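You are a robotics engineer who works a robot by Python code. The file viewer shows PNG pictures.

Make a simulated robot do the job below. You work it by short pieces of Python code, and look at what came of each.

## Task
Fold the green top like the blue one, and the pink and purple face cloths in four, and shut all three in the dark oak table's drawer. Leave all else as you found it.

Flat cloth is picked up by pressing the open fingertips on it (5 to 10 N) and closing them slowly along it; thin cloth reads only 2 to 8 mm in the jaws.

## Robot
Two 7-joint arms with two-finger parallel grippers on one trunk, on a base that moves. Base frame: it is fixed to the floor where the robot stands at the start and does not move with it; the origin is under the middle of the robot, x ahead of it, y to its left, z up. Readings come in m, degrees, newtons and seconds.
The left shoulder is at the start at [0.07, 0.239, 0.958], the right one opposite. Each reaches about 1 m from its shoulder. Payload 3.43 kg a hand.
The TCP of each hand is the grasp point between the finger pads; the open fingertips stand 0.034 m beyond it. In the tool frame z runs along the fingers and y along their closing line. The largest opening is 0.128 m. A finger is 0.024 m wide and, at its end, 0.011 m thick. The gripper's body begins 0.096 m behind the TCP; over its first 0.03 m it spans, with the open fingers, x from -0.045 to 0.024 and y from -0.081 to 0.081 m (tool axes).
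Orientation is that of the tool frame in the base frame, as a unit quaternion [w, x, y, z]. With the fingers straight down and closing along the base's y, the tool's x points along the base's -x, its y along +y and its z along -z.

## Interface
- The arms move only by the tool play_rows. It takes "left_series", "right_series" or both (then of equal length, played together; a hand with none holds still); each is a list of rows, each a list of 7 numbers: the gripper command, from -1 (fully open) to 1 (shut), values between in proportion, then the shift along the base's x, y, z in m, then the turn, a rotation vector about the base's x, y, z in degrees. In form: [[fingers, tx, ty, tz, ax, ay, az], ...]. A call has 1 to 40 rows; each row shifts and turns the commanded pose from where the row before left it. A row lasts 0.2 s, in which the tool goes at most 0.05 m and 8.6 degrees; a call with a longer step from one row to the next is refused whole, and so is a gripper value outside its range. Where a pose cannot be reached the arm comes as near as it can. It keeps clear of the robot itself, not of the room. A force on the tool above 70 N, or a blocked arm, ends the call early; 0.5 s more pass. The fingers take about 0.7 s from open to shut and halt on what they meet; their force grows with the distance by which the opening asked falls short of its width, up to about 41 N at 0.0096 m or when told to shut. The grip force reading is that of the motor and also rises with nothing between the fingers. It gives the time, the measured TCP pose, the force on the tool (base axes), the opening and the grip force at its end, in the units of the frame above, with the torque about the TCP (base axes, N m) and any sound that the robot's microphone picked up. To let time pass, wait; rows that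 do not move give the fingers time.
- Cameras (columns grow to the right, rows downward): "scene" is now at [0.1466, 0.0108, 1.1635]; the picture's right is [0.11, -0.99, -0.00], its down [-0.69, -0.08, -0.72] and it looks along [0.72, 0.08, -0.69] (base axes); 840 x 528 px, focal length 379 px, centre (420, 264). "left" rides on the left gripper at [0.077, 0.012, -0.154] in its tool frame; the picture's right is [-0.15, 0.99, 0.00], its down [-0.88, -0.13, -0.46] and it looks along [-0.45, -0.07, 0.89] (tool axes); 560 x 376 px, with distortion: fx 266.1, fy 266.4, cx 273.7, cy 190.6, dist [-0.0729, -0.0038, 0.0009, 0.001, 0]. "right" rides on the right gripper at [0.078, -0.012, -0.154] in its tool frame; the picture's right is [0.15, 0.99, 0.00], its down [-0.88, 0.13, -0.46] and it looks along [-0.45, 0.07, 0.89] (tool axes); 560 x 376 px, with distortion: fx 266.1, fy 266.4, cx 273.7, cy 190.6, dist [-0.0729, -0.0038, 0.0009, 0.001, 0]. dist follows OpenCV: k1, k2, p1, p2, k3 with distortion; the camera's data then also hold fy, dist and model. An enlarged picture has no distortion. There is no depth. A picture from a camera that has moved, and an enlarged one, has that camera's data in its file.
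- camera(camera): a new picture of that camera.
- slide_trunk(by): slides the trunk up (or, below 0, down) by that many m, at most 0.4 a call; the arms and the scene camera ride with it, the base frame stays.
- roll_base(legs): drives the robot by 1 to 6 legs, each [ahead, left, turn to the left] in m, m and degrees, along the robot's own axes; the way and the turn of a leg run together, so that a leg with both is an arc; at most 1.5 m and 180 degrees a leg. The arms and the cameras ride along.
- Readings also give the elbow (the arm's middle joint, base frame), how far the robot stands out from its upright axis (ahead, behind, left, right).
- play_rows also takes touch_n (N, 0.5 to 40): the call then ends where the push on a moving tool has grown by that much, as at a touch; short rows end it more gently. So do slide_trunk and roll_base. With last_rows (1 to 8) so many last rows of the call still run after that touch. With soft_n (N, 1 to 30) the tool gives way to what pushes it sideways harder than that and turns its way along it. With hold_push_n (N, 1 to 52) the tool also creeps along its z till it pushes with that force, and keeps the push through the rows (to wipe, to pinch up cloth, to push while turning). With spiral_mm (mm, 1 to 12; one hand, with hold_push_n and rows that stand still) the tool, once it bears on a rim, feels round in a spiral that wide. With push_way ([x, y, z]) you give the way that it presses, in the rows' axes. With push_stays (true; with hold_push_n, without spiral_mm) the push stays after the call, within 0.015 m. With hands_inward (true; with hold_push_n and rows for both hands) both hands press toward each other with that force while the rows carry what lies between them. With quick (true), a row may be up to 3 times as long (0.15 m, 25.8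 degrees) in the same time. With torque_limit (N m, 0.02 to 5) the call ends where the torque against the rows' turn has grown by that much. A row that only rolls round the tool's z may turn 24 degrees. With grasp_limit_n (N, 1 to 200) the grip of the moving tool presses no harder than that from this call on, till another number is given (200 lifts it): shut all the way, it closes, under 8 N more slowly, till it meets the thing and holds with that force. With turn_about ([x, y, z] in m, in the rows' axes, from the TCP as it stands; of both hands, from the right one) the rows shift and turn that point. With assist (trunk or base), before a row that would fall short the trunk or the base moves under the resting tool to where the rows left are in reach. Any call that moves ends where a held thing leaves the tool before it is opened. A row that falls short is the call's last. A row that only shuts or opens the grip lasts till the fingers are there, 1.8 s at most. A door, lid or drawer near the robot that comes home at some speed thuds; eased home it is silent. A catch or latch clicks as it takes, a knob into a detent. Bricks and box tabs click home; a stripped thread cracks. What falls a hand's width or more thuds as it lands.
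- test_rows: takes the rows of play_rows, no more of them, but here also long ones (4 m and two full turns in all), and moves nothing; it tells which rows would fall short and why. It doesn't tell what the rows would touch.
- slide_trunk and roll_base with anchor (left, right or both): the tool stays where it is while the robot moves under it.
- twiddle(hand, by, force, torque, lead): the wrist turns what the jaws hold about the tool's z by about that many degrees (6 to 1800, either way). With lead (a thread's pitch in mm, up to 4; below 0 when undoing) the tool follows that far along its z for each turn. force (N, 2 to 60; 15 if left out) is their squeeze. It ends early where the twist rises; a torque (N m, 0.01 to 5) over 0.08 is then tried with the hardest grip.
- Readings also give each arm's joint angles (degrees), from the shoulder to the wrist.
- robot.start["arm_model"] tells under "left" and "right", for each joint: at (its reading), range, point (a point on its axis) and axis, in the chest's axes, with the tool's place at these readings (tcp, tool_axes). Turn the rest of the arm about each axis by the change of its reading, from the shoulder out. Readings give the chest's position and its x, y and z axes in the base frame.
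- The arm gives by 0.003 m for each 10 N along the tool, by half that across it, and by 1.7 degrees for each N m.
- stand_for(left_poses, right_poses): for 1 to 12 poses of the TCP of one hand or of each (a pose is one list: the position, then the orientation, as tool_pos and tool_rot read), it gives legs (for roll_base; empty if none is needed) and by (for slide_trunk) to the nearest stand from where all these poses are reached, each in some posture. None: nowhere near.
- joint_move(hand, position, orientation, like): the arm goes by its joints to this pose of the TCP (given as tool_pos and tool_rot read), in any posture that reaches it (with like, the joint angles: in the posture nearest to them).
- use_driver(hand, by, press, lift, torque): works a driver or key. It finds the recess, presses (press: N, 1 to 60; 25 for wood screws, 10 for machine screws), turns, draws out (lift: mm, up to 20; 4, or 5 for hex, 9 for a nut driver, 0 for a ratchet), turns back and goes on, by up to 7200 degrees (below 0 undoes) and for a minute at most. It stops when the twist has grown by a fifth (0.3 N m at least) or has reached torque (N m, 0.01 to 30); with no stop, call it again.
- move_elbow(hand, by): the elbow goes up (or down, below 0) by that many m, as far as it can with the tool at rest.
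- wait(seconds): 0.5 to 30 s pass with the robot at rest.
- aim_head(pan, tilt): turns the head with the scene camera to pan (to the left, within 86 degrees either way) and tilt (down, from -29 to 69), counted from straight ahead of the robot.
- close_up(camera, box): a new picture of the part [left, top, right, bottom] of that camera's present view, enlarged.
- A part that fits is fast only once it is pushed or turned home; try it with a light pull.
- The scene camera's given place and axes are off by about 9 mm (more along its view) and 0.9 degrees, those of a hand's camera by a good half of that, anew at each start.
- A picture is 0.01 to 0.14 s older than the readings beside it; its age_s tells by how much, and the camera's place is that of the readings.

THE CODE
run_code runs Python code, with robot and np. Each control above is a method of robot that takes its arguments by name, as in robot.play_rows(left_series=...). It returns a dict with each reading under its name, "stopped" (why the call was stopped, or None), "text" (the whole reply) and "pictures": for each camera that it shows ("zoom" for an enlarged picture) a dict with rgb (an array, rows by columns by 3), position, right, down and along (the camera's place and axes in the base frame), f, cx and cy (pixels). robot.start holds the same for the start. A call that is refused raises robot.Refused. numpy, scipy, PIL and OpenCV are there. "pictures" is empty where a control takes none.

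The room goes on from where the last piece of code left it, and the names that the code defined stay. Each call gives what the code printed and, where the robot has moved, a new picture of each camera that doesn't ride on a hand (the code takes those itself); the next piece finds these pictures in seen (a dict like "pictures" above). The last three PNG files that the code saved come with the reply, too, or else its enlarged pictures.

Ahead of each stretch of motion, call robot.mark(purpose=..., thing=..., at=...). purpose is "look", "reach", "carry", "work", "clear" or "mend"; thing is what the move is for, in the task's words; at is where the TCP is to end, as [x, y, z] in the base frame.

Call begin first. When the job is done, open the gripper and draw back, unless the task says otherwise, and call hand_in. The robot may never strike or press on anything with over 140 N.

Request:
begin()

```text
The code runs in /workdir/runs/start0.
clock: 0.0
left_tool_pos: [0.6548, 0.3063, 0.928]
left_tool_rot: [0.0, -0.001, 1.0, 0.0]
left_ft_force: [0.0, 0.0, 0.0]
left_wrist_torque: [0.0, 0.0, 0.0]
left_gripper_width: 0.128
left_grip_force: 0.1
left_joint angles: [118.5, 41.1, -104.8, 82.8, -69.7, 97.0, -139.8]
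left_elbow: [0.376, 0.497, 1.114]
right_tool_pos: [0.6388, -0.2393, 0.921]
right_tool_rot: [-0.001, 0.0, 1.0, 0.0]
right_ft_force: [0.0, 0.0, 0.0]
right_wrist_torque: [0.0, 0.0, 0.0]
right_gripper_width: 0.128
right_grip_force: 0.1
right_joint angles: [114.8, 37.6, -98.2, 88.0, -70.8, 97.7, -129.7]
right_elbow: [0.398, -0.475, 1.104]
trunk travel left (down, up): [-0.438, 0.502]
robot x, y, heading: [-0.0002, 0.0003, -0.1]
stands out: [0.71, 0.3, 0.58, 0.55]
chest position: [0.0043, 0.0002, 0.9572]
chest axes: [[1.0, 0.0, -0.0045], [0.0, 1.0, -0.0002], [0.0045, 0.0002, 1.0]]
head pan, tilt: [6.6, 43.4]
at 0 s; pictures: scene
```

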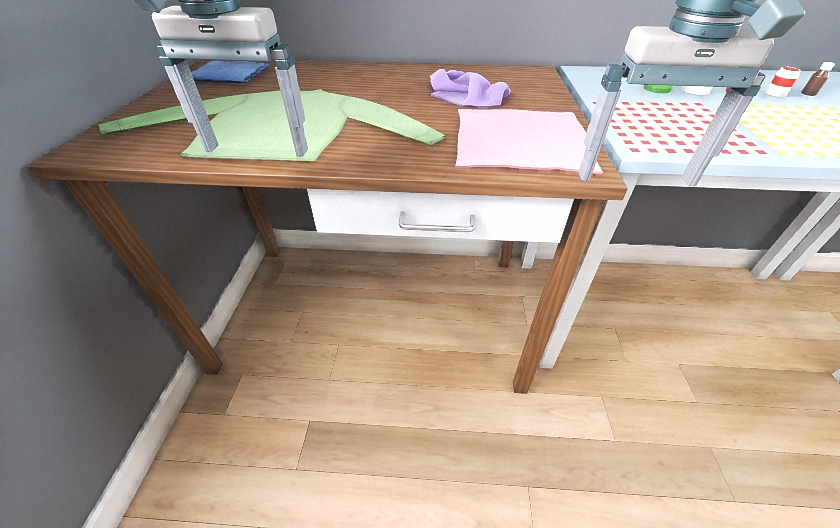

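```python
from PIL import Image
import cv2, json
print(robot.start.keys())
print({k:v for k,v in robot.start['pictures']['scene'].items() if k!='rgb'})
def save(p,name):
    Image.fromarray(np.asarray(p['rgb']).astype(np.uint8)).save(name)
r=robot.camera(camera='left'); PL0=r['pictures']['left']; save(PL0,'l.png')
print({k:v for k,v in PL0.items() if k!='rgb'})
r=robot.camera(camera='right'); PR0=r['pictures']['right']; save(PR0,'r.png')
r=robot.close_up(camera='scene',box=[80,40,480,200]); Z=r['pictures']['zoom']; save(Z,'z.png')
print({k:v for k,v in Z.items() if k!='rgb'}, Z['rgb'].shape)
print(robot.start['arm_model'])
```

```text
dict_keys(['stopped', 'text', 'clock', 'left_tool_pos', 'left_tool_rot', 'left_ft_force', 'left_wrist_torque', 'left_gripper_width', 'left_grip_force', 'left_joint angles', 'left_elbow', 'right_tool_pos', 'right_tool_rot', 'right_ft_force', 'right_wrist_torque', 'right_gripper_width', 'right_grip_force', 'right_joint angles', 'right_elbow', 'trunk travel left (down, up)', 'robot x, y, heading', 'stands out', 'chest position', 'chest axes', 'head pan, tilt', 'pictures', 'arm_model'])
{'position': array([0.1466, 0.0108, 1.1635]), 'right': array([ 1.149e-01, -9.934e-01, -3.000e-04]), 'down': array([-0.6852, -0.079 , -0.7241]), 'along': array([ 0.7193,  0.0834, -0.6897]), 'f': 379.1, 'cx': 420.0, 'cy': 264.0, 'age_s': 0.024}
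{'position': array([0.5777, 0.318 , 1.0814]), 'right': array([ 0.1466,  0.9892, -0.0024]), 'down': array([ 0.8812, -0.1295,  0.4548]), 'along': array([ 0.4496, -0.0688, -0.8906]), 'f': 266.1, 'cx': 273.7, 'cy': 190.6, 'fy': 266.4, 'dist': array([-0.0729, -0.0038,  0.0009,  0.001 ,  0.    ]), 'model': 'radial', 'age_s': 0.038}
{'position': array([0.1466, 0.0108, 1.1635]), 'right': array([ 1.149e-01, -9.934e-01, -3.000e-04]), 'down': array([-0.6852, -0.079 , -0.7241]), 'along': array([ 0.7193,  0.0834, -0.6897]), 'f': 796.1, 'cx': 714.0, 'cy': 554.4, 'age_s': 0.024} (528, 840, 3)
{'left': {'at': [118.54, 41.1, -104.81, 82.78, -69.68, 96.95, -139.78], 'range': [[-66.0, 170.0], [-23.0, 147.0], [-147.0, 147.0], [2.0, 144.0], [-164.0, 164.0], [-115.0, 115.0], [-172.0, 172.0]], 'point': [[0.0657, 0.1631, 0.0007], [0.0657, 0.2393, 0.0007], [0.1506, 0.3237, 0.0474], [0.3708, 0.4971, 0.1589], [0.471, 0.4524, 0.184], [0.6445, 0.3058, 0.2131], [0.6449, 0.3059, 0.1581]], 'axis': [[0.0, -1.0, -0.0002], [-0.4816, -0.0002, 0.8764], [-0.6604, -0.6573, -0.3631], [0.3184, 0.1928, -0.9281], [-0.7576, 0.6402, -0.1269], [0.6449, 0.7643, 0.0058], [-0.0083, -0.0006, 1.0]], 'slides': [False, False, False, False, False, False, False], 'tcp': [0.6464, 0.306, -0.0229], 'tool_axes': [[-1.0, -0.0011, -0.0083], [-0.0011, 1.0, 0.0006], [0.0083, 0.0006, -1.0]]}, 'right': {'at': [114.76, 37.62, -98.16, 87.97, -70.83, 97.66, -129.71], 'range': [[-66.0, 170.0], [-23.0, 147.0], [-147.0, 147.0], [2.0, 144.0], [-164.0, 164.0], [-115.0, 115.0], [-172.0, 172.0]], 'point': [[0.0657, -0.1635, 0.0006], [0.0657, -0.2396, 0.0006], [0.158, -0.3181, 0.0436], [0.3931, -0.4755, 0.1482], [0.4839, -0.4143, 0.1739], [0.6287, -0.2399, 0.2057], [0.6291, -0.2398, 0.1507]], 'axis': [[0.0, -1.0, -0.0002], [0.4228, 0.0002, -0.9062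], [0.7178, -0.6104, 0.3348], [-0.3401, 0.1122, 0.9337], [0.6326, 0.7619, 0.1388], [-0.7689, 0.6394, -0.0051], [0.0075, 0.001, -1.0]], 'slides': [False, False, False, False, False, False, False], 'tcp': [0.6305, -0.2397, -0.0303], 'tool_axes': [[-1.0, 0.0007, -0.0075], [0.0006, 1.0, 0.001], [0.0075, 0.001, -1.0]]}}
at 0 s; pictures: l.png, r.png, z.png
```

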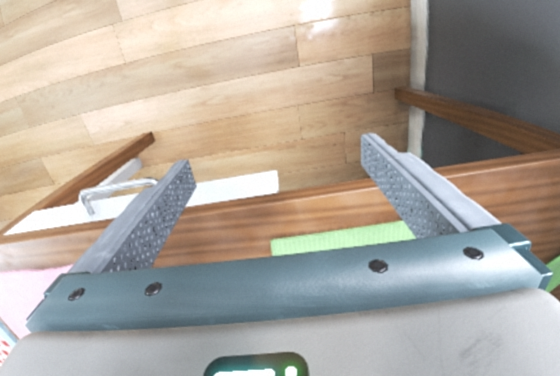

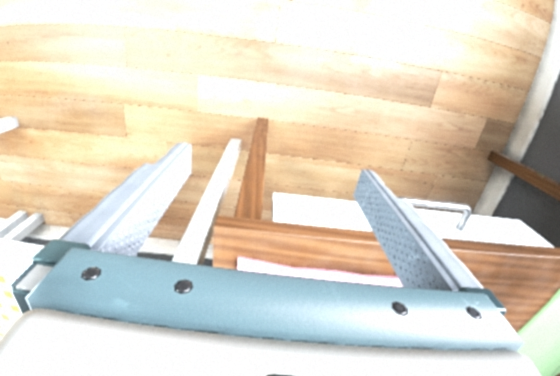

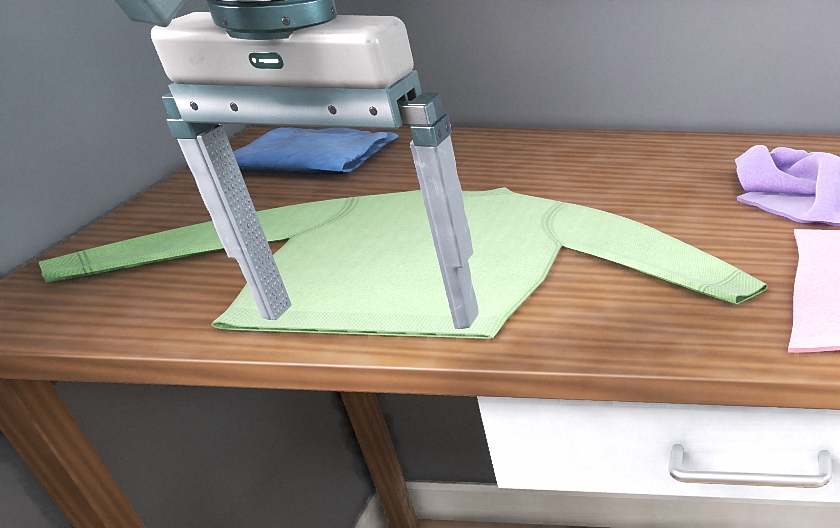

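```python
S0=robot.start['pictures']['scene']
Zb=robot.close_up(camera='scene',box=[170,45,290,105])['pictures']['zoom']; save(Zb,'zb.png')
Zp=robot.close_up(camera='scene',box=[410,50,630,190])['pictures']['zoom']; save(Zp,'zp.png')
Zd=robot.close_up(camera='scene',box=[290,150,640,290])['pictures']['zoom']; save(Zd,'zd.png')
```

```text
at 0 s; pictures: zb.png, zp.png, zd.png
```

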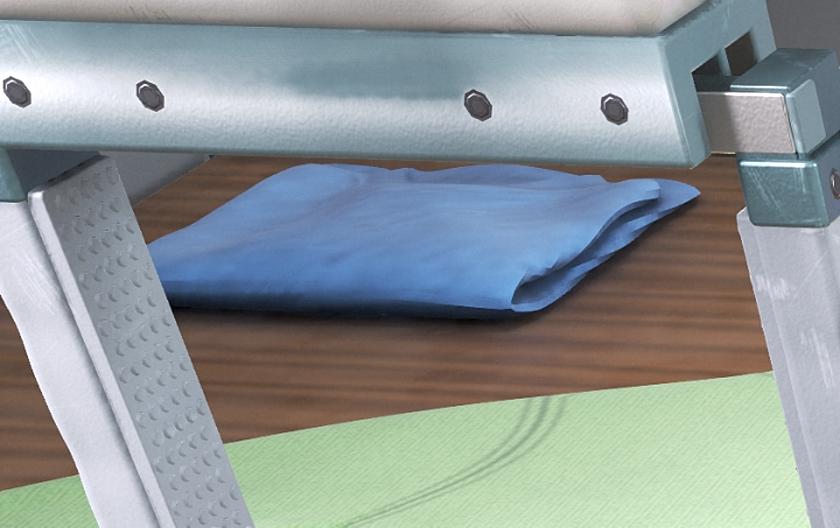

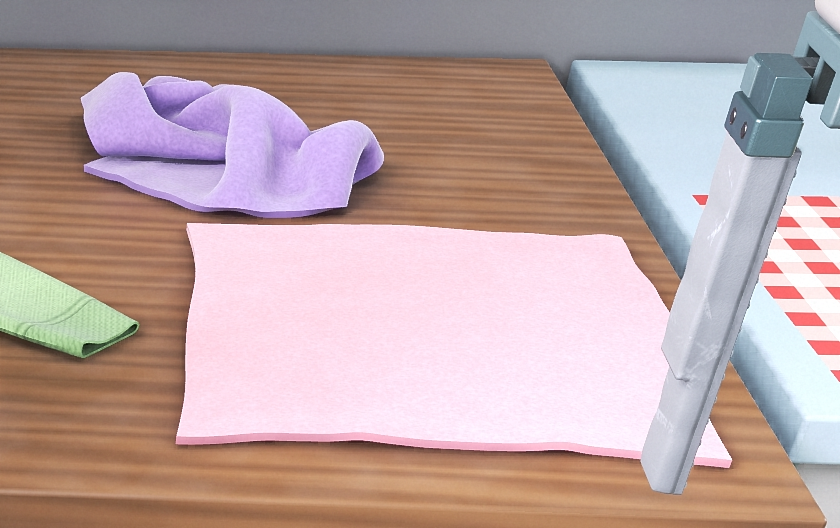

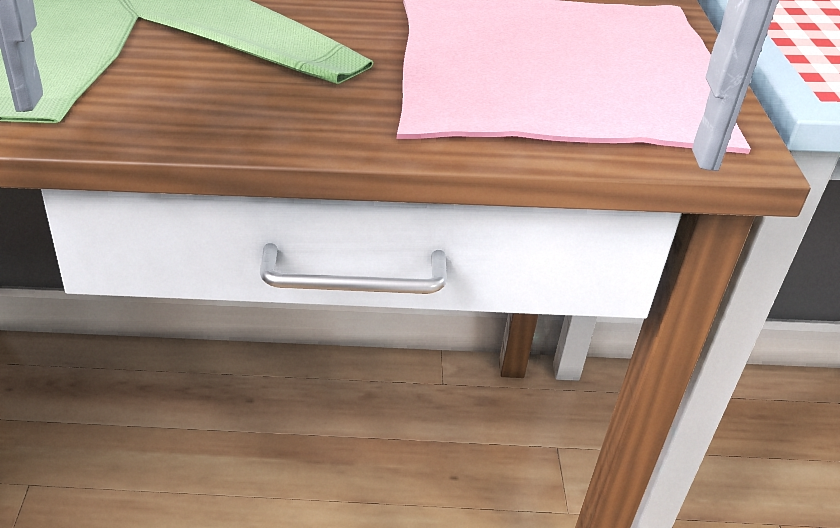

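```python
from scipy.spatial.transform import Rotation as Rot
np.set_printoptions(precision=4,suppress=True,linewidth=150)
def ray(p,u,v):
    if 'dist' in p:
        K=np.array([[p['f'],0,p['cx']],[0,p['fy'],p['cy']],[0,0,1.]])
        x,y=cv2.undistortPoints(np.array([[[u,v]]],float),K,np.array(p['dist']))[0,0]
    else:
        x=(u-p['cx'])/p['f']; y=(v-p['cy'])/p['f']
    d=np.array(p['along'])+x*np.array(p['right'])+y*np.array(p['down'])
    return np.array(p['position'],float),d/np.linalg.norm(d)
def onz(p,u,v,z):
    o,d=ray(p,u,v); return o+d*(z-o[2])/d[2]
def onx(p,u,v,x):
    o,d=ray(p,u,v); return o+d*(x-o[0])/d[0]
def tri(*obs):
    A=np.zeros((3,3));b=np.zeros(3);R=[]
    for p,u,v in obs:
        o,d=ray(p,u,v);M=np.eye(3)-np.outer(d,d);A+=M;b+=M@o;R.append((o,M))
    X=np.linalg.solve(A,b); return X,[round(float(np.linalg.norm(M@(X-o))),4) for o,M in R]
def proj(p,X):
    X=np.atleast_2d(X)-np.array(p['position'])
    z=X@np.array(p['along']);x=X@np.array(p['right'])/z;y=X@np.array(p['down'])/z
    if 'dist' in p:
        k1,k2,p1,p2,k3=p['dist'];r2=x*x+y*y;g=1+k1*r2+k2*r2*r2
        x,y=x*g+2*p1*x*y+p2*(r2+2*x*x),y*g+p1*(r2+2*y*y)+2*p2*x*y
    return np.stack([p['cx']+p['f']*x,p['cy']+p.get('fy',p['f'])*y],-1)
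print('green hem R',tri((Z,495,337),(PL0,272,240)))
print('pink FR',tri((Zp,731,462),(PR0,237,258)))
print('drawer BL',tri((Zd,66,293),(PL0,277,171)))
print('drawer BR',tri((Zd,646,318),(PR0,273,193)))
print('table FR',tri((Zd,810,190),(PR0,213,222)))
for n,uv in dict(legFL=(212,373),legFR=(521,392),legBL=(273,256),legBR=(504,267)).items(): print(n,onz(S0,*uv,0))
```

```text
green hem R (array([0.7853, 0.2854, 0.8059]), [0.0018, 0.0018])
pink FR (array([ 0.8196, -0.2624,  0.7914]), [0.0046, 0.0046])
drawer BL (array([0.7536, 0.299 , 0.6547]), [0.0035, 0.0035])
drawer BR (array([ 0.7904, -0.2164,  0.638 ]), [0.0047, 0.0047])
table FR (array([ 0.7651, -0.2959,  0.7913]), [0.0064, 0.0064])
legFL [0.7418 0.7959 0.    ]
legFR [ 0.7924 -0.2482  0.    ]
legBL [1.3358 0.8222 0.    ]
legBR [ 1.3834 -0.219   0.    ]
at 0 s; pictures: none, as the robot has not moved
```

```python
def topmap(p,z,xr,yr,res=0.0015,name=None,grid=0.05):
    xs=np.arange(xr[1],xr[0],-res); ys=np.arange(yr[1],yr[0],-res)
    X,Y=np.meshgrid(xs,ys,indexing='ij')
    P=np.stack([X.ravel(),Y.ravel(),np.full(X.size,z)],1)
    uv=proj(p,P).astype(np.float32)
    img=cv2.remap(np.asarray(p['rgb']).astype(np.uint8),uv[:,0].reshape(X.shape),uv[:,1].reshape(X.shape),cv2.INTER_CUBIC)
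    img=np.ascontiguousarray(img)
    if grid:
        ov=img.copy()
        for x in np.arange(np.ceil(xr[0]/grid)*grid,xr[1],grid):
            r=int(round((xr[1]-x)/res)); cv2.line(ov,(0,r),(img.shape[1],r),(0,0,0),1)
        for y in np.arange(np.ceil(yr[0]/grid)*grid,yr[1],grid):
            c=int(round((yr[1]-y)/res)); cv2.line(ov,(c,0),(c,img.shape[0]),(0,0,0),1)
        img=cv2.addWeighted(ov,0.3,img,0.7,0)
        for x in np.arange(np.ceil(xr[0]/grid)*grid,xr[1],grid):
            r=int(round((xr[1]-x)/res)); cv2.putText(img,'%.2f'%x,(0,r-2),0,0.38,(255,255,0),1)
        for y in np.arange(np.ceil(yr[0]/grid)*grid,yr[1],grid):
            c=int(round((yr[1]-y)/res)); cv2.putText(img,'%.2f'%y,(c-14,10),0,0.33,(255,255,0),1)
    if name: Image.fromarray(img).save(name)
    return img
topmap(S0,0.795,(0.65,1.55),(-0.45,1.0),res=0.0012,name='m.png');
```

```text
at 0 s; pictures: m.png
```

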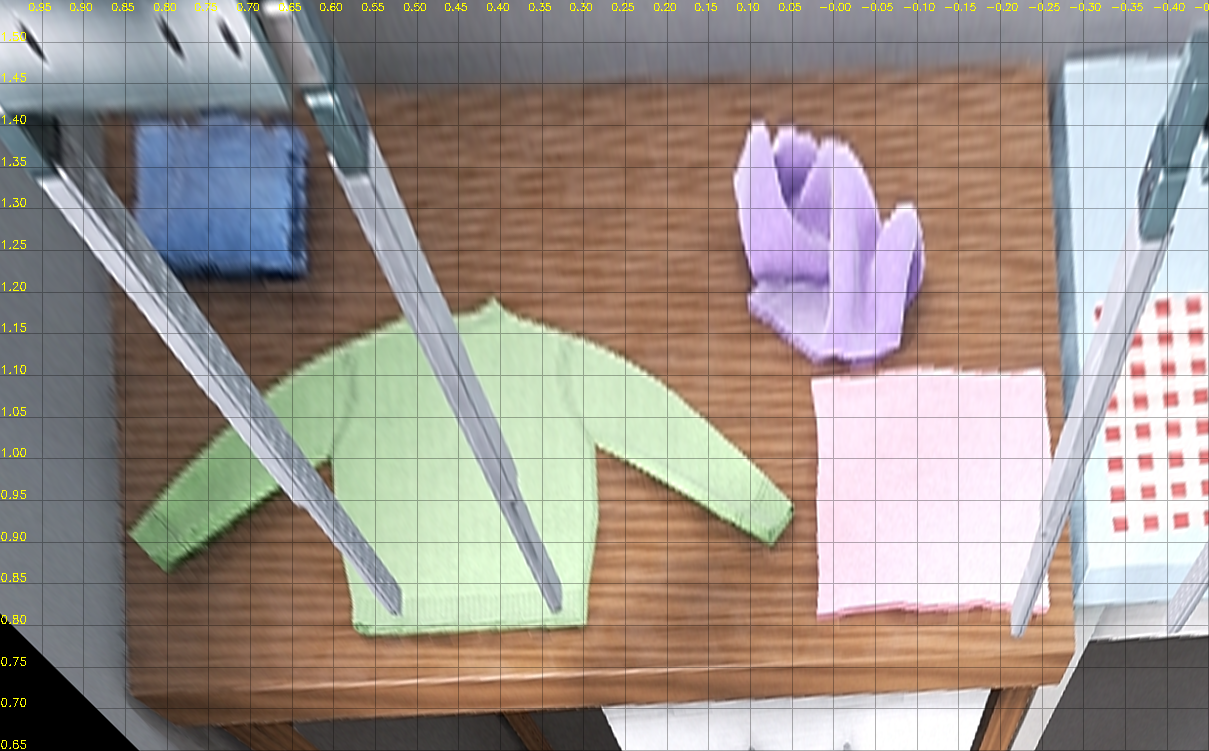

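```python
Zw=robot.close_up(camera='scene',box=[40,220,340,528])['pictures']['zoom']; save(Zw,'zw.png')
for uv in [(121,527),(165,435),(203,365),(240,305),(268,252)]: print(onz(S0,*uv,0))
for uv in [(85,527),(140,435),(180,365),(225,295),(260,235)]: print(onz(S0,*uv,0.09))
for uv in [(27,166),(626,186),(556,66),(400,62)]: print(onz(S0,*uv,0.795))
print(robot.start['text'])
print([m for m in dir(robot) if not m.startswith('_')])
```

```text
[0.2963 0.8036 0.    ]
[0.5278 0.8306 0.    ]
[0.7676 0.8428 0.    ]
[1.0416 0.8389 0.    ]
[1.3594 0.8559 0.    ]
[0.2749 0.8273 0.09  ]
[0.4903 0.8364 0.09  ]
[0.7111 0.8517 0.09  ]
[1.0128 0.8537 0.09  ]
[1.3708 0.8719 0.09  ]
[0.717  0.8426 0.795 ]
[ 0.7752 -0.2891  0.795 ]
[ 1.4691 -0.2632  0.795 ]
[1.4544 0.2266 0.795 ]
clock: 0.0
left_tool_pos: [0.6548, 0.3063, 0.928]
left_tool_rot: [0.0, -0.001, 1.0, 0.0]
left_ft_force: [0.0, 0.0, 0.0]
left_wrist_torque: [0.0, 0.0, 0.0]
left_gripper_width: 0.128
left_grip_force: 0.1
left_joint angles: [118.5, 41.1, -104.8, 82.8, -69.7, 97.0, -139.8]
left_elbow: [0.376, 0.497, 1.114]
right_tool_pos: [0.6388, -0.2393, 0.921]
right_tool_rot: [-0.001, 0.0, 1.0, 0.0]
right_ft_force: [0.0, 0.0, 0.0]
right_wrist_torque: [0.0, 0.0, 0.0]
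right_gripper_width: 0.128
right_grip_force: 0.1
right_joint angles: [114.8, 37.6, -98.2, 88.0, -70.8, 97.7, -129.7]
right_elbow: [0.398, -0.475, 1.104]
trunk travel left (down, up): [-0.438, 0.502]
robot x, y, heading: [-0.0002, 0.0003, -0.1]
stands out: [0.71, 0.3, 0.58, 0.55]
chest position: [0.0043, 0.0002, 0.9572]
chest axes: [[1.0, 0.0, -0.0045], [0.0, 1.0, -0.0002], [0.0045, 0.0002, 1.0]]
head pan, tilt: [6.6, 43.4]
['Refused', 'start']
at 0 s; pictures: zw.png
```

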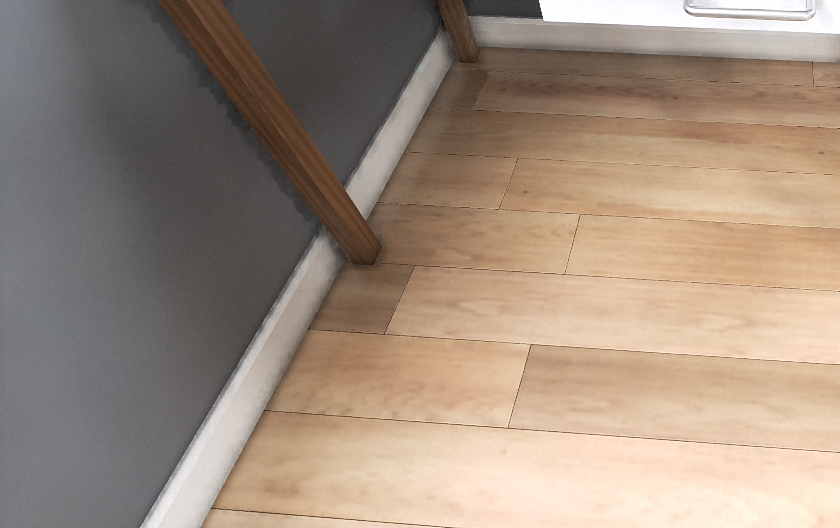

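```python
robot.mark(purpose='reach',thing='green top',at=[1.0,0.48,1.22])
r=robot.slide_trunk(by=0.30); print(r['stopped'])
r=robot.roll_base(legs=[[0.36,0.15,2.3]]); print(r['text'])
LAST=r
```

```text
None
clock: 7.2
left_tool_pos: [0.9921, 0.4947, 1.2296]
left_tool_rot: [0.0, -0.021, 1.0, 0.0]
left_ft_force: [0.0, 0.9, 1.1]
left_wrist_torque: [-0.16, -0.01, 0.0]
left_gripper_width: 0.128
left_grip_force: 0.0
left_joint angles: [118.7, 41.3, -104.9, 83.1, -69.5, 96.9, -139.6]
left_elbow: [0.706, 0.675, 1.415]
right_tool_pos: [0.9984, -0.0512, 1.2223]
right_tool_rot: [0.0, -0.02, 1.0, 0.001]
right_ft_force: [0.3, -0.1, 0.1]
right_wrist_torque: [0.04, 0.08, 0.0]
right_gripper_width: 0.128
right_grip_force: 0.1
right_joint angles: [114.7, 37.8, -98.0, 88.3, -70.8, 97.8, -129.5]
right_elbow: [0.769, -0.297, 1.404]
trunk travel left (down, up): [-0.738, 0.202]
robot x, y, heading: [0.3493, 0.1625, 2.4]
stands out: [0.71, 0.3, 0.58, 0.56]
chest position: [0.3565, 0.1622, 1.2577]
chest axes: [[0.9992, 0.041, -0.0032], [-0.041, 0.9992, 0.0003], [0.0032, -0.0001, 1.0]]
head pan, tilt: [6.6, 43.4]
at 7 s; pictures: scene
```

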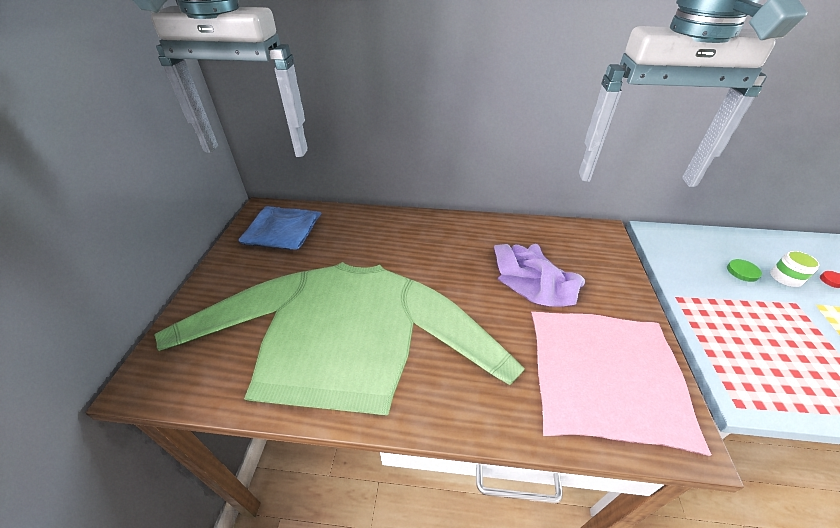

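```python
S1=seen['scene']
Zb1=robot.close_up(camera='scene',box=[225,192,335,262])['pictures']['zoom']; save(Zb1,'zb.png')
PL1=robot.camera(camera='left')['pictures']['left']; save(PL1,'l.png')
PR1=robot.camera(camera='right')['pictures']['right']; save(PR1,'r.png')
```

```text
at 7 s; pictures: zb.png, l.png, r.png
```

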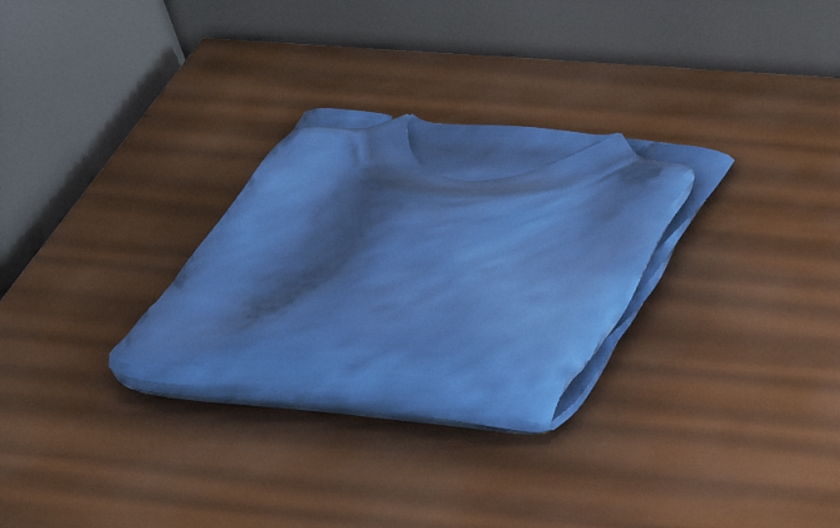

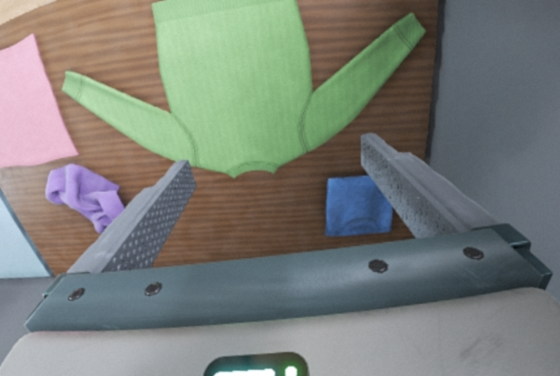

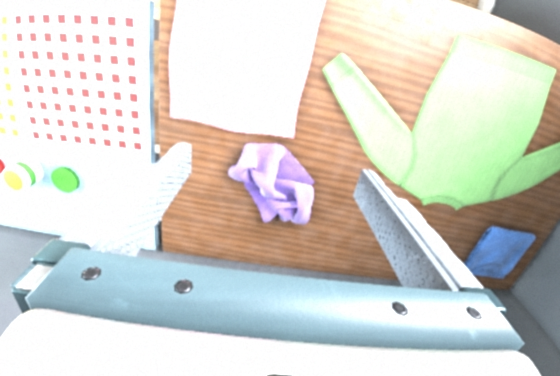

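```python
Zb2=robot.close_up(camera='left',box=[300,160,420,250])['pictures']['zoom']
def boost(p,name,g=1.0):
    a=np.asarray(p['rgb']).astype(float); lo,hi=np.percentile(a,1),np.percentile(a,99.8)
    a=np.clip((a-lo)/(hi-lo),0,1)**g*255; Image.fromarray(a.astype(np.uint8)).save(name)
boost(Zb2,'zb2.png')
Zg=robot.close_up(camera='scene',box=[280,240,440,340])['pictures']['zoom']; save(Zg,'zg.png')
Zb3=robot.close_up(camera='right',box=[450,210,550,290])['pictures']['zoom']; boost(Zb3,'zb3.png')
```

```text
at 7 s; pictures: zb2.png, zg.png, zb3.png
```

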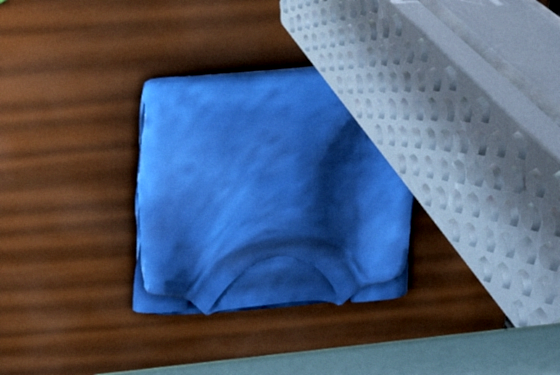

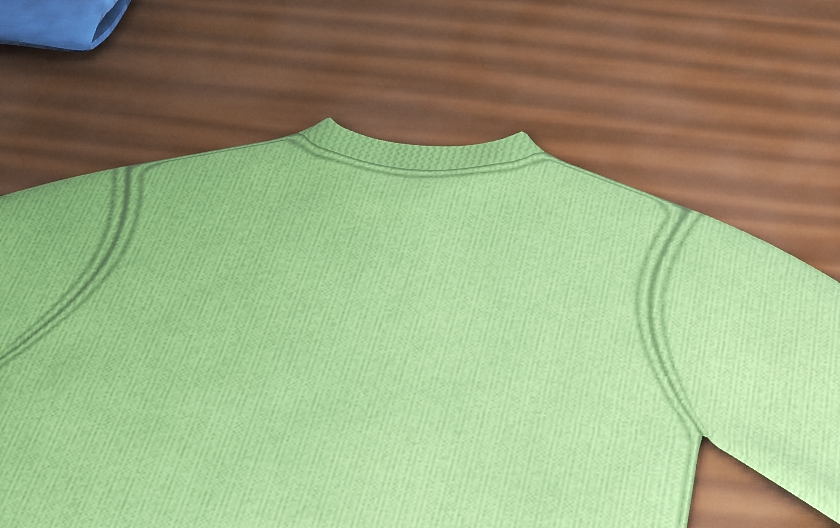

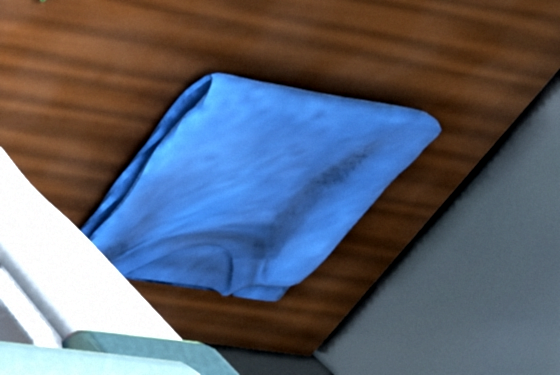

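```python
ZL=robot.close_up(camera='left',box=[40,0,440,200])['pictures']['zoom']; save(ZL,'zl.png')
print('hemR',tri((S1,388,414),(PL1,153,4),(PR1,458,38)))
print('cuffR a',tri((S1,524,369),(PL1,62,92),(PR1,323,69)))
print('cuffR b',tri((S1,510,385),(PL1,66,71),(PR1,343,53)))
print('armpitR',tri((S1,414,324),(PL1,171,111),(PR1,412,133)))
print('armpitL',tri((S1,276,311),(PL1,313,91),(PR1,522,152)))
print('collarR',tri((Zg,524,131),(PL1,234,178),(PR1,425,207)))
print('collarL',tri((Zg,330,118),(PL1,274,174),(PR1,458,209)))
print('pinkBL',tri((S1,531,312),(PL1,78,154),(PR1,294,137)))
print('blue',tri((Zb1,734,158),(Zb2,133,311)))
print('blue',tri((Zb1,303,110),(Zb2,407,293),(Zb3,278,301)))
print('blue collar',tri((Zb1,410,115),(Zb2,338,305),(Zb3,224,295)))
print('blue collar',tri((Zb1,622,134),(Zb2,207,315)))
topmap(S1,0.795,(0.68,1.48),(-0.35,0.92),res=0.0011,name='m.png');
topmap(PL1,0.795,(0.68,1.48),(-0.35,0.92),res=0.0011,name='m2.png');
```

```text
hemR (array([0.7977, 0.2849, 0.7969]), [0.003, 0.0075, 0.01])
cuffR a (array([0.9219, 0.0359, 0.8028]), [0.0033, 0.0031, 0.0033])
cuffR b (array([0.8833, 0.065 , 0.8046]), [0.0024, 0.0043, 0.0048])
armpitR (array([1.0032, 0.2685, 0.7954]), [0.0033, 0.0083, 0.0091])
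armpitL (array([0.9925, 0.5817, 0.7885]), [0.0079, 0.005, 0.0058])
collarR (array([1.1763, 0.3821, 0.7966]), [0.0076, 0.0085, 0.0099])
collarL (array([1.1725, 0.4797, 0.7935]), [0.0069, 0.0051, 0.0051])
pinkBL (array([1.0682, 0.0121, 0.8016]), [0.0062, 0.0059, 0.0061])
blue (array([1.3423, 0.5958, 0.8184]), [0.0052, 0.0052])
blue (array([1.3884, 0.7942, 0.781 ]), [0.013, 0.011, 0.0088])
blue collar (array([1.3885, 0.7465, 0.7847]), [0.0133, 0.0103, 0.008])
blue collar (array([1.3495, 0.6429, 0.8193]), [0.0055, 0.0055])
at 7 s; pictures: zl.png, m.png, m2.png
```

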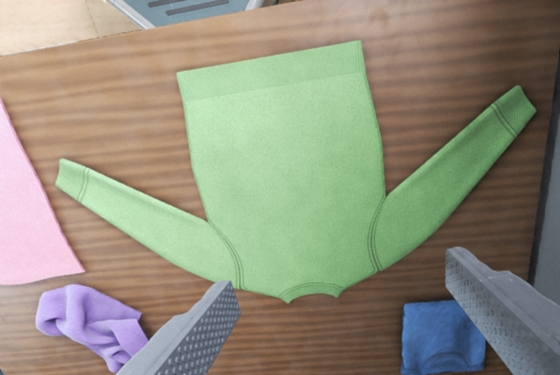

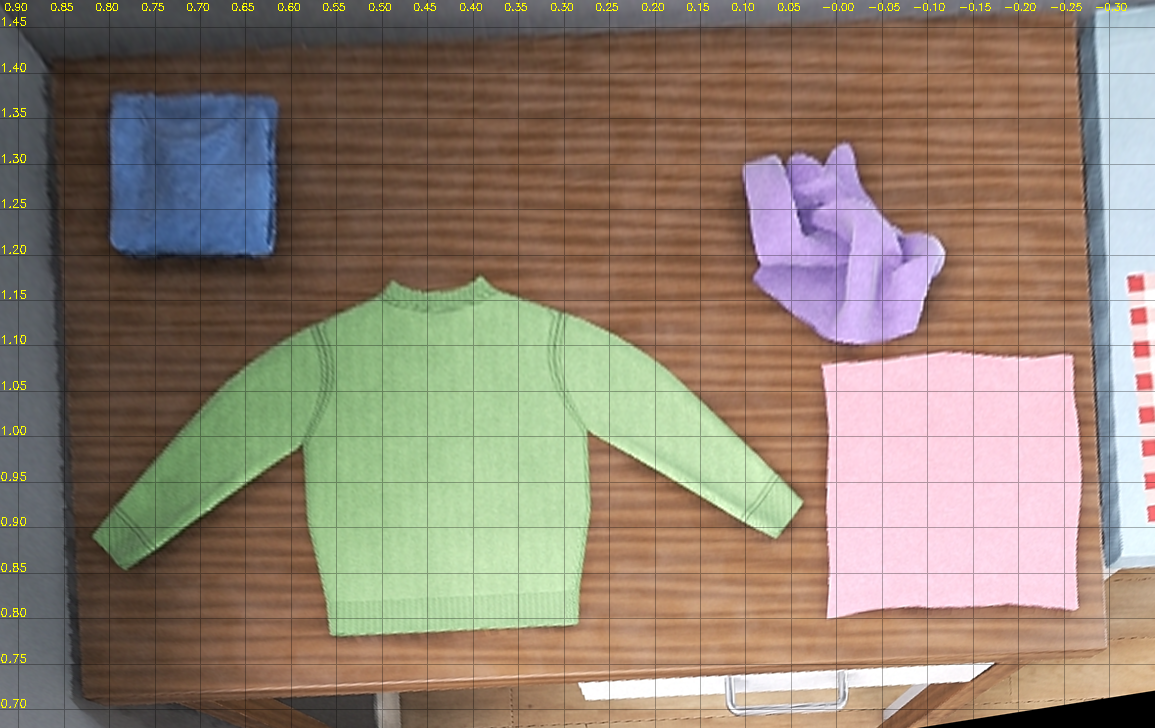

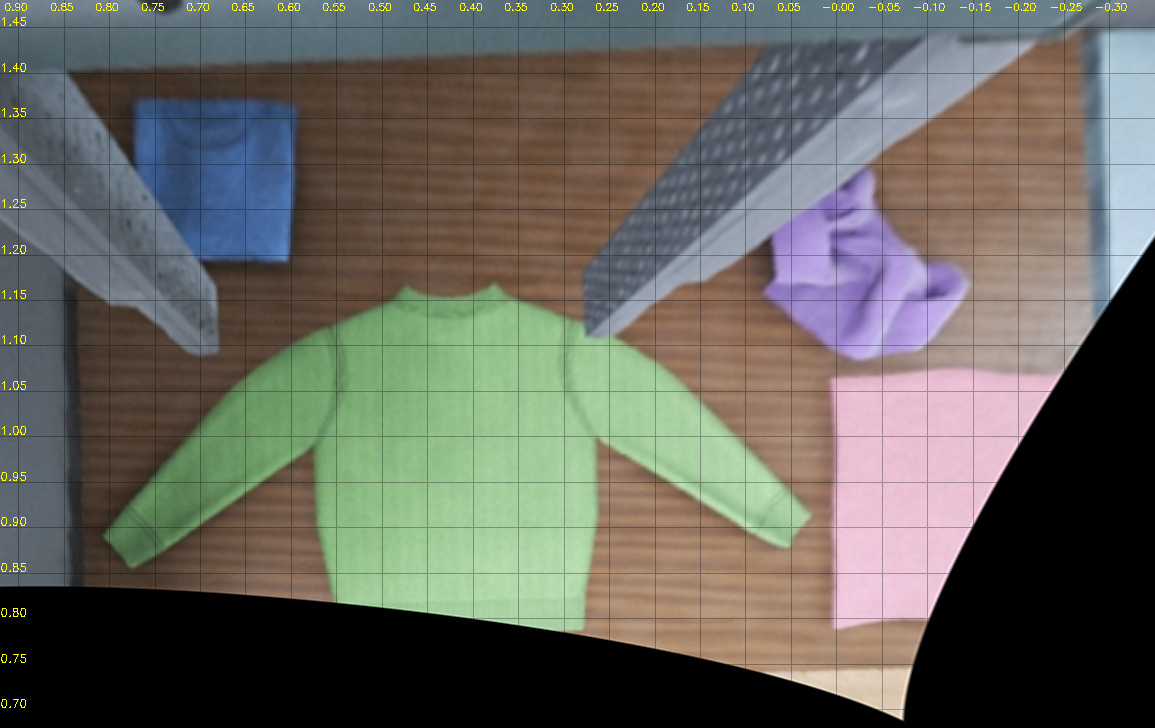

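```python
def q2R(q): return Rot.from_quat([q[1],q[2],q[3],q[0]]).as_matrix()
def R2q(R):
    x,y,z,w=Rot.from_matrix(R).as_quat(); return [w,x,y,z]
def tips(r,h):
    R=q2R(r[h+'_tool_rot']);p=np.array(r[h+'_tool_pos']);w=r[h+'_gripper_width']/2
    return np.array([p+R@np.array([x,s*y,0.034]) for s in(1,-1) for y in (w,w+0.011) for x in(-.012,.012)])
def draw(p,pts,name,col=(255,0,0),lab=True):
    a=np.ascontiguousarray(np.asarray(p['rgb']).astype(np.uint8)).copy()
    for i,(u,v) in enumerate(proj(p,pts)):
        if abs(u)<5000 and abs(v)<5000:
            cv2.circle(a,(int(round(u)),int(round(v))),2,col,-1)
            if lab: cv2.putText(a,str(i),(int(u)+3,int(v)+12),0,0.4,col,1)
    Image.fromarray(a).save(name)
Zf1=robot.close_up(camera='scene',box=[185,100,325,188])['pictures']['zoom']; draw(Zf1,tips(LAST,'left'),'f1.png')
Zf2=robot.close_up(camera='scene',box=[570,125,710,213])['pictures']['zoom']; draw(Zf2,tips(LAST,'right'),'f2.png')
Zf3=robot.close_up(camera='left',box=[160,100,400,220])['pictures']['zoom']; draw(Zf3,tips(LAST,'left'),'f3.png')
print(proj(Zf1,tips(LAST,'left')),proj(Zf2,tips(LAST,'right')),proj(Zf3,tips(LAST,'left')))
```

```text
[[260.3623 255.5318]
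 [214.7047 298.8712]
 [219.9837 253.3484]
 [173.1795 296.5527]
 [739.6034 281.4454]
 [707.8521 326.405 ]
 [781.6118 283.7169]
 [751.1057 328.8199]] [[128.9504 285.0461]
 [151.0138 338.7148]
 [ 80.9522 282.2148]
 [101.3819 335.6952]
 [699.7447 318.7152]
 [741.6657 374.6506]
 [749.8768 321.6723]
 [793.5799 377.8092]] [[459.2947 218.6021]
 [459.0511 149.9242]
 [492.5013 214.1669]
 [494.1265 144.9666]
 [ 90.4143 267.8705]
 [ 70.4029 204.8562]
 [ 60.1462 271.9131]
 [ 38.5934 209.3522]]
at 7 s; pictures: f1.png, f2.png, f3.png
```

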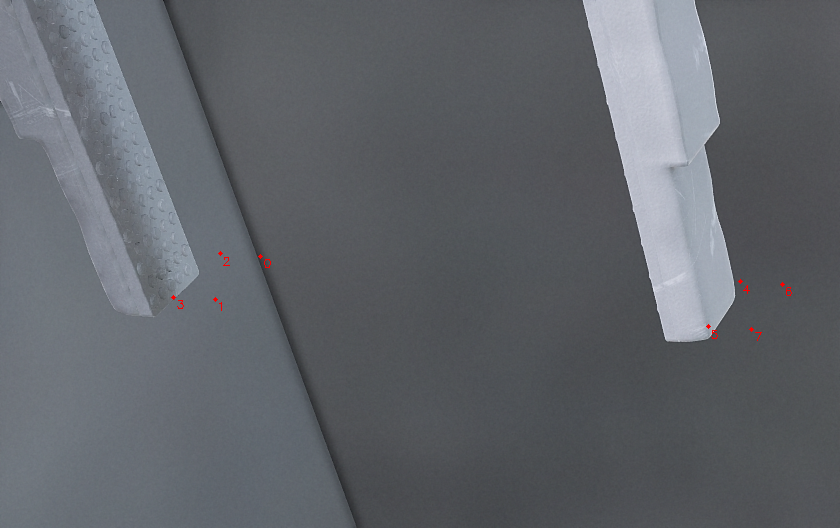

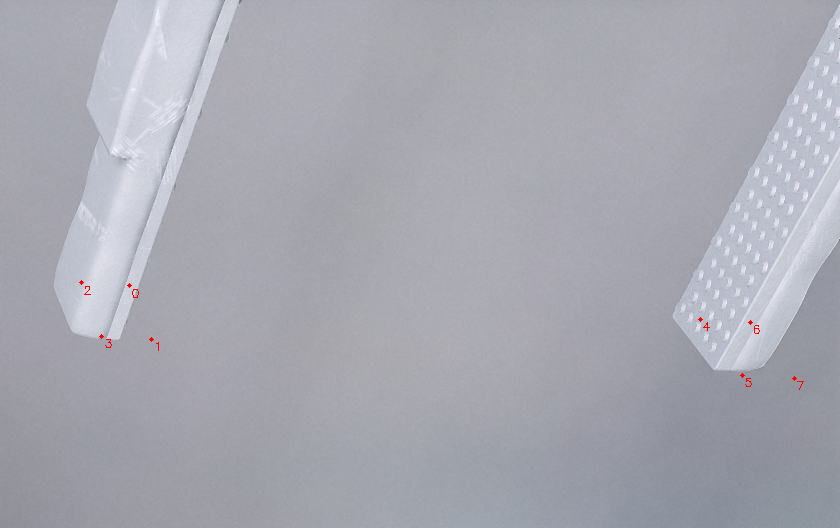

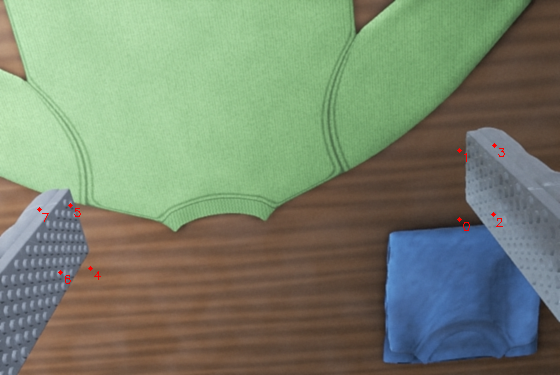

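```python
Zf4=robot.close_up(camera='right',box=[160,100,400,220])['pictures']['zoom']; draw(Zf4,tips(LAST,'right'),'f4.png')
print(proj(Zf4,tips(LAST,'right')))
ZS=robot.close_up(camera='scene',box=[140,190,560,440])['pictures']['zoom']; save(ZS,'zs.png')
ZR=robot.close_up(camera='right',box=[160,0,560,260])['pictures']['zoom']; save(ZR,'zr.png')
```

```text
[[442.7779 267.5369]
 [462.8065 204.3868]
 [473.1389 271.6135]
 [494.7203 208.9   ]
 [ 74.1683 218.0434]
 [ 74.4459 149.4658]
 [ 41.1127 213.6051]
 [ 39.5377 144.5292]]
at 7 s; pictures: f4.png, zs.png, zr.png
```

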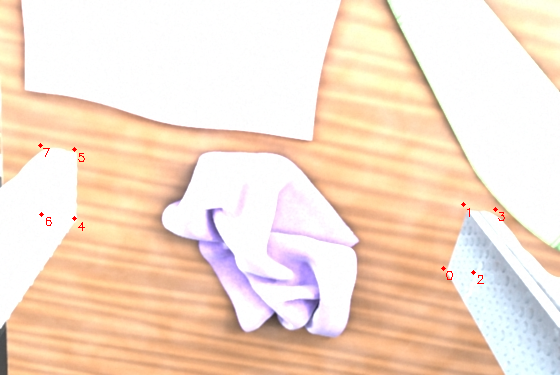

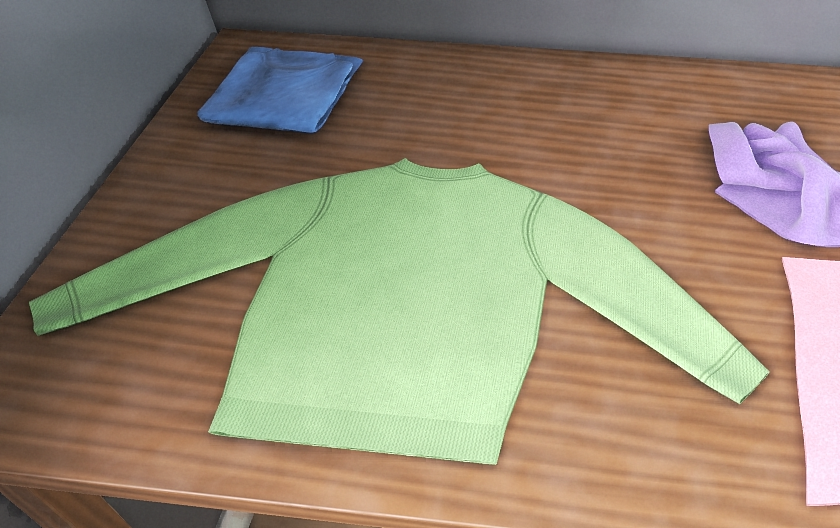

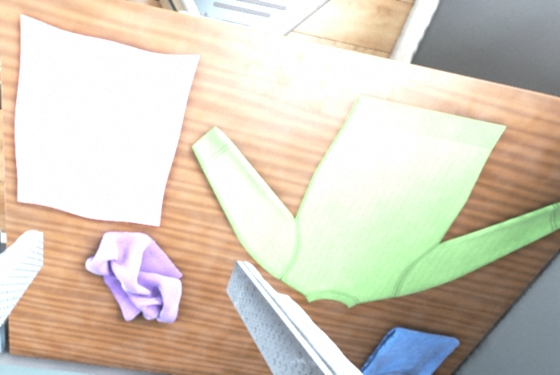

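```python
from scipy.optimize import least_squares
CAL={'scene':np.zeros(6),'left':np.zeros(6),'right':np.zeros(6)}
def corr(p,c):
    M=np.stack([p['right'],p['down'],p['along']],1).astype(float)
    U,_,Vt=np.linalg.svd(M);M=U@Vt
    q=dict(p); q['position']=np.array(p['position'])+M@c[:3]
    M2=M@Rot.from_rotvec(c[3:]).as_matrix()
    q['right'],q['down'],q['along']=M2.T; return q
TL=tips(LAST,'left');TR=tips(LAST,'right')
known=[('scene',Zf1,TL[0],(199,273)),('scene',Zf1,TL[1],(155,317)),('scene',Zf1,TL[5],(666,341)),('scene',Zf1,TL[6],(738,297)),
('scene',Zf2,TR[1],(120,340)),('scene',Zf2,TR[2],(51,286)),('scene',Zf2,TR[4],(673,317)),('scene',Zf2,TR[5],(714,370)),
('left',Zf3,TL[1],(466,132)),('left',Zf3,TL[0],(466,202)),('left',Zf3,TL[5],(69,188)),('left',Zf3,TL[4],(88,252)),
('right',Zf4,TR[1],(468,211)),('right',Zf4,TR[0],(448,272)),('right',Zf4,TR[5],(76,150)),('right',Zf4,TR[4],(77,218))]
feat={'hemR':[('scene',ZS,(497,464)),('left',ZL,(176,73)),('right',ZR,(360,96))],
'hemL':[('scene',ZS,(208,432)),('left',ZL,(361,40)),('right',ZR,(506,126))],
'cuffRa':[('scene',ZS,(769,373)),('left',ZL,(55,185)),('right',ZR,(192,147))],
'cuffRb':[('scene',ZS,(740,404)),('left',ZL,(60,158)),('right',ZR,(216,126))],
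'cuffLa':[('scene',ZS,(29,302)),('left',ZL,(537,111))],
'cuffLb':[('scene',ZS,(37,335)),('left',ZL,(520,85))],
'pitR':[('scene',ZS,(547,279)),('left',ZL,(208,221)),('right',ZR,(295,218))],
'pitL':[('scene',ZS,(273,257)),('left',ZL,(386,196)),('right',ZR,(442,242))],
'colR':[('scene',ZS,(480,163)),('left',ZL,(288,304)),('right',ZR,(309,302))],
'colL':[('scene',ZS,(405,158)),('left',ZL,(338,298)),('right',ZR,(352,307))],
'pinkBL':[('scene',ZS,(782,257)),('left',ZL,(85,273)),('right',ZR,(160,227))],
'pinkFL':[('scene',ZS,(807,504)),('right',ZR,(199,55))],
'pinkFR':[('scene',S1,(711,455)),('right',ZR,(21,14))],
'pinkBR':[('scene',S1,(659,323)),('right',ZR,(18,201))]}
names=list(feat); cams=['scene','left','right']
X0=np.array([onz(feat[n][0][1],*feat[n][0][2],0.797) for n in names])
def res(x):
    C={c:x[6*i:6*i+6] for i,c in enumerate(cams)}; X=x[19:].reshape(-1,3); out=[]
    for c,p,P,uv in known: out+=list((proj(corr(p,C[c]),P)[0]-uv)/p['f']/(0.002 if c=='scene' else 0.004))
    for n,P in zip(names,X):
        for c,p,uv in feat[n]: out+=list((proj(corr(p,C[c]),P)[0]-uv)/p['f']/0.0025)
        out.append((P[2]-x[18])/0.003)
    for c in cams:
        k=1 if c=='scene' else .6
        out+=list(C[c][:3]/(0.006*k))+list(C[c][3:]/(np.radians(0.6)*k))
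    return np.array(out)
sol=least_squares(res,np.r_[np.zeros(18),0.797,X0.ravel()]);x=sol.x
for i,c in enumerate(cams): CAL[c]=x[6*i:6*i+6]; print(c,CAL[c][:3],np.degrees(CAL[c][3:]))
print('z',x[18],'rms',np.sqrt(np.mean(sol.fun**2)))
G=dict(zip(names,x[19:].reshape(-1,3)))
for n in G: print(n,G[n])
def C(p,cam='scene'): return corr(p,CAL[cam])
print('blue')
print(tri((C(Zb1),734,158),(C(Zb2,'left'),133,311)))
print(tri((C(Zb1),303,110),(C(Zb2,'left'),407,293),(C(Zb3,'right'),278,301)))
print(tri((C(Zb1),410,115),(C(Zb2,'left'),338,305),(C(Zb3,'right'),224,295)))
print(tri((C(Zb1),622,134),(C(Zb2,'left'),207,315)))
print(tri((C(Zb1),556,415),(C(Zb2,'left'),145,81),(C(Zb3,'right'),213,75)))
print(tri((C(Zb1),110,358),(C(Zb3,'right'),438,121)))
```

```text
scene [ 0.0002 -0.0048  0.006 ] [-0.0891  0.6944  0.6923]
left [-0.0004  0.0039  0.0042] [-0.3584 -0.0664 -0.1665]
right [-0.0027 -0.0017  0.0013] [-0.1768  0.4019 -0.3455]
z 0.8020026856718507 rms 0.48719227243204477
hemR [0.7998 0.2795 0.8013]
hemL [0.7912 0.5467 0.8014]
cuffRa [0.9251 0.0321 0.8022]
cuffRb [0.887 0.062 0.804]
cuffLa [0.9013 0.8019 0.8027]
cuffLb [0.866  0.7716 0.8016]
pitR [1.0081 0.2648 0.7997]
pitL [0.9969 0.5735 0.8023]
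colR [1.178  0.3761 0.8004]
colL [1.1725 0.4746 0.8024]
pinkBL [1.0757 0.0102 0.8009]
pinkFL [0.7998 0.0073 0.8027]
pinkFR [ 0.8041 -0.2625  0.8037]
pinkBR [ 1.0783 -0.2628  0.8028]
blue
(array([1.3677, 0.5932, 0.8029]), [0.0, 0.0])
(array([1.3764, 0.7734, 0.8004]), [0.002, 0.0027, 0.0018])
(array([1.3781, 0.7286, 0.8022]), [0.0018, 0.0014, 0.001])
(array([1.3749, 0.6412, 0.8044]), [0.0002, 0.0002])
(array([1.2009, 0.6004, 0.8092]), [0.003, 0.0031, 0.0017])
(array([1.2067, 0.765 , 0.8117]), [0.0028, 0.0028])
at 7 s; pictures: none, as the robot has not moved
```

```python
from scipy.spatial.transform import Slerp
from scipy.interpolate import PchipInterpolator
ZT=0.798
R0=np.diag([-1.,1,-1])
def rz(a): return Rot.from_euler('z',a,degrees=True).as_matrix()
def rv(ax,a): ax=np.array(ax,float); return Rot.from_rotvec(ax/np.linalg.norm(ax)*np.radians(a)).as_matrix()
def ori(yaw=0,lean=0,leandir=0):
    # hand yawed; its top leans by 'lean' degrees toward the compass direction leandir
    d=np.radians(leandir); return rv([-np.sin(d),np.cos(d),0],lean)@rz(yaw)@R0
def gcmd(w): return float(np.clip(1-2*w/0.128,-1,1))
GW={'left':0.128,'right':0.128}
def tip(h,r=None):
    r=r or LAST; R=q2R(r[h+'_tool_rot']); return np.array(r[h+'_tool_pos'])+R[:,2]*0.034,R
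def path(h,wps,start=None):
    # wps: (row number, fingertip-centre position, R, opening)
    p0,Rs=start if start else tip(h)
    ts=[0]+[w[0] for w in wps]; P=[p0]+[np.array(w[1],float) for w in wps]; Rr=[Rs]+[w[2] for w in wps]; W=[GW[h]]+[w[3] for w in wps]
    t=np.arange(ts[-1]+1)
    Pp=PchipInterpolator(ts,np.array(P))(t); Rp=Slerp(ts,Rot.from_matrix(np.array(Rr)))(t); Wp=np.interp(t,ts,W)
    T=Pp-Rp.as_matrix()[:,:,2]*0.034
    rows=[[gcmd(Wp[i])]+[float(a) for a in T[i]-T[i-1]]+[float(a) for a in np.degrees((Rp[i]*Rp[i-1].inv()).as_rotvec())] for i in range(1,len(t))]
    return rows
def chk(rows):
    a=np.array(rows); return len(a),round(np.linalg.norm(a[:,1:4],axis=1).max(),4),round(np.linalg.norm(a[:,4:],axis=1).max(),2)
def rep(r):
    print('t',r['clock'],'stopped',r['stopped'])
    for h in('left','right'):
        print(h,'tip',tip(h,r)[0],'w',r[h+'_gripper_width'],'gf',r[h+'_grip_force'],'F',r[h+'_ft_force'],'elb',r[h+'_elbow'],'q',r[h+'_joint angles'])
    print('base',r['robot x, y, heading'],'out',r['stands out'],'chest',r['chest position'])
    keys=('clock','left_','right_','trunk travel','robot x','stands out','chest ','head pan')
    ex=[l for l in r['text'].split('\n') if not l.startswith(keys)]
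    if ex: print(ex)
def play(L=None,R=None,**k):
    global LAST
    a={}
    if L is not None: a['left_series']=L
    if R is not None: a['right_series']=R
    r=robot.play_rows(**a,**k); LAST=r
    if L is not None: GW['left']=(1-L[-1][0])*0.064
    if R is not None: GW['right']=(1-R[-1][0])*0.064
    rep(r); return r
def test(L=None,R=None):
    a={}
    if L is not None: a['left_series']=L; print('L',chk(L))
    if R is not None: a['right_series']=R; print('R',chk(R))
    r=robot.test_rows(**a); print(r['text']); return r
GA=1.85; GO=np.array([0.7955,0.4131,ZT])
def g(u,v,z=0): return GO+rz(GA)@np.array([u,v,z])
# pre-pinch poses
RL=ori(GA+18); RR=ori(GA,3,GA-90)
pl=g(0.236,-0.203,0.022); pr=g(0.024,-0.131,0.022)
L=path('left',[(9,pl+[0,0.03,0.09],RL,0.045),(14,pl,RL,0.04)])
R=path('right',[(9,pr+[0,-0.04,0.09],RR,0.045),(14,pr,RR,0.036)])
test(L,R)
topmap(C(S1),0.802,(0.72,1.42),(-0.02,0.86),res=0.0008,name='m.png');
print(pl,pr)
```

```text
L (14, np.float64(0.057), np.float64(1.94))
R (14, np.float64(0.0682), np.float64(0.32))
every row is in reach
[1.0379 0.2178 0.82  ] [0.8237 0.2829 0.82  ]
at 7 s; pictures: scene, m.png
```

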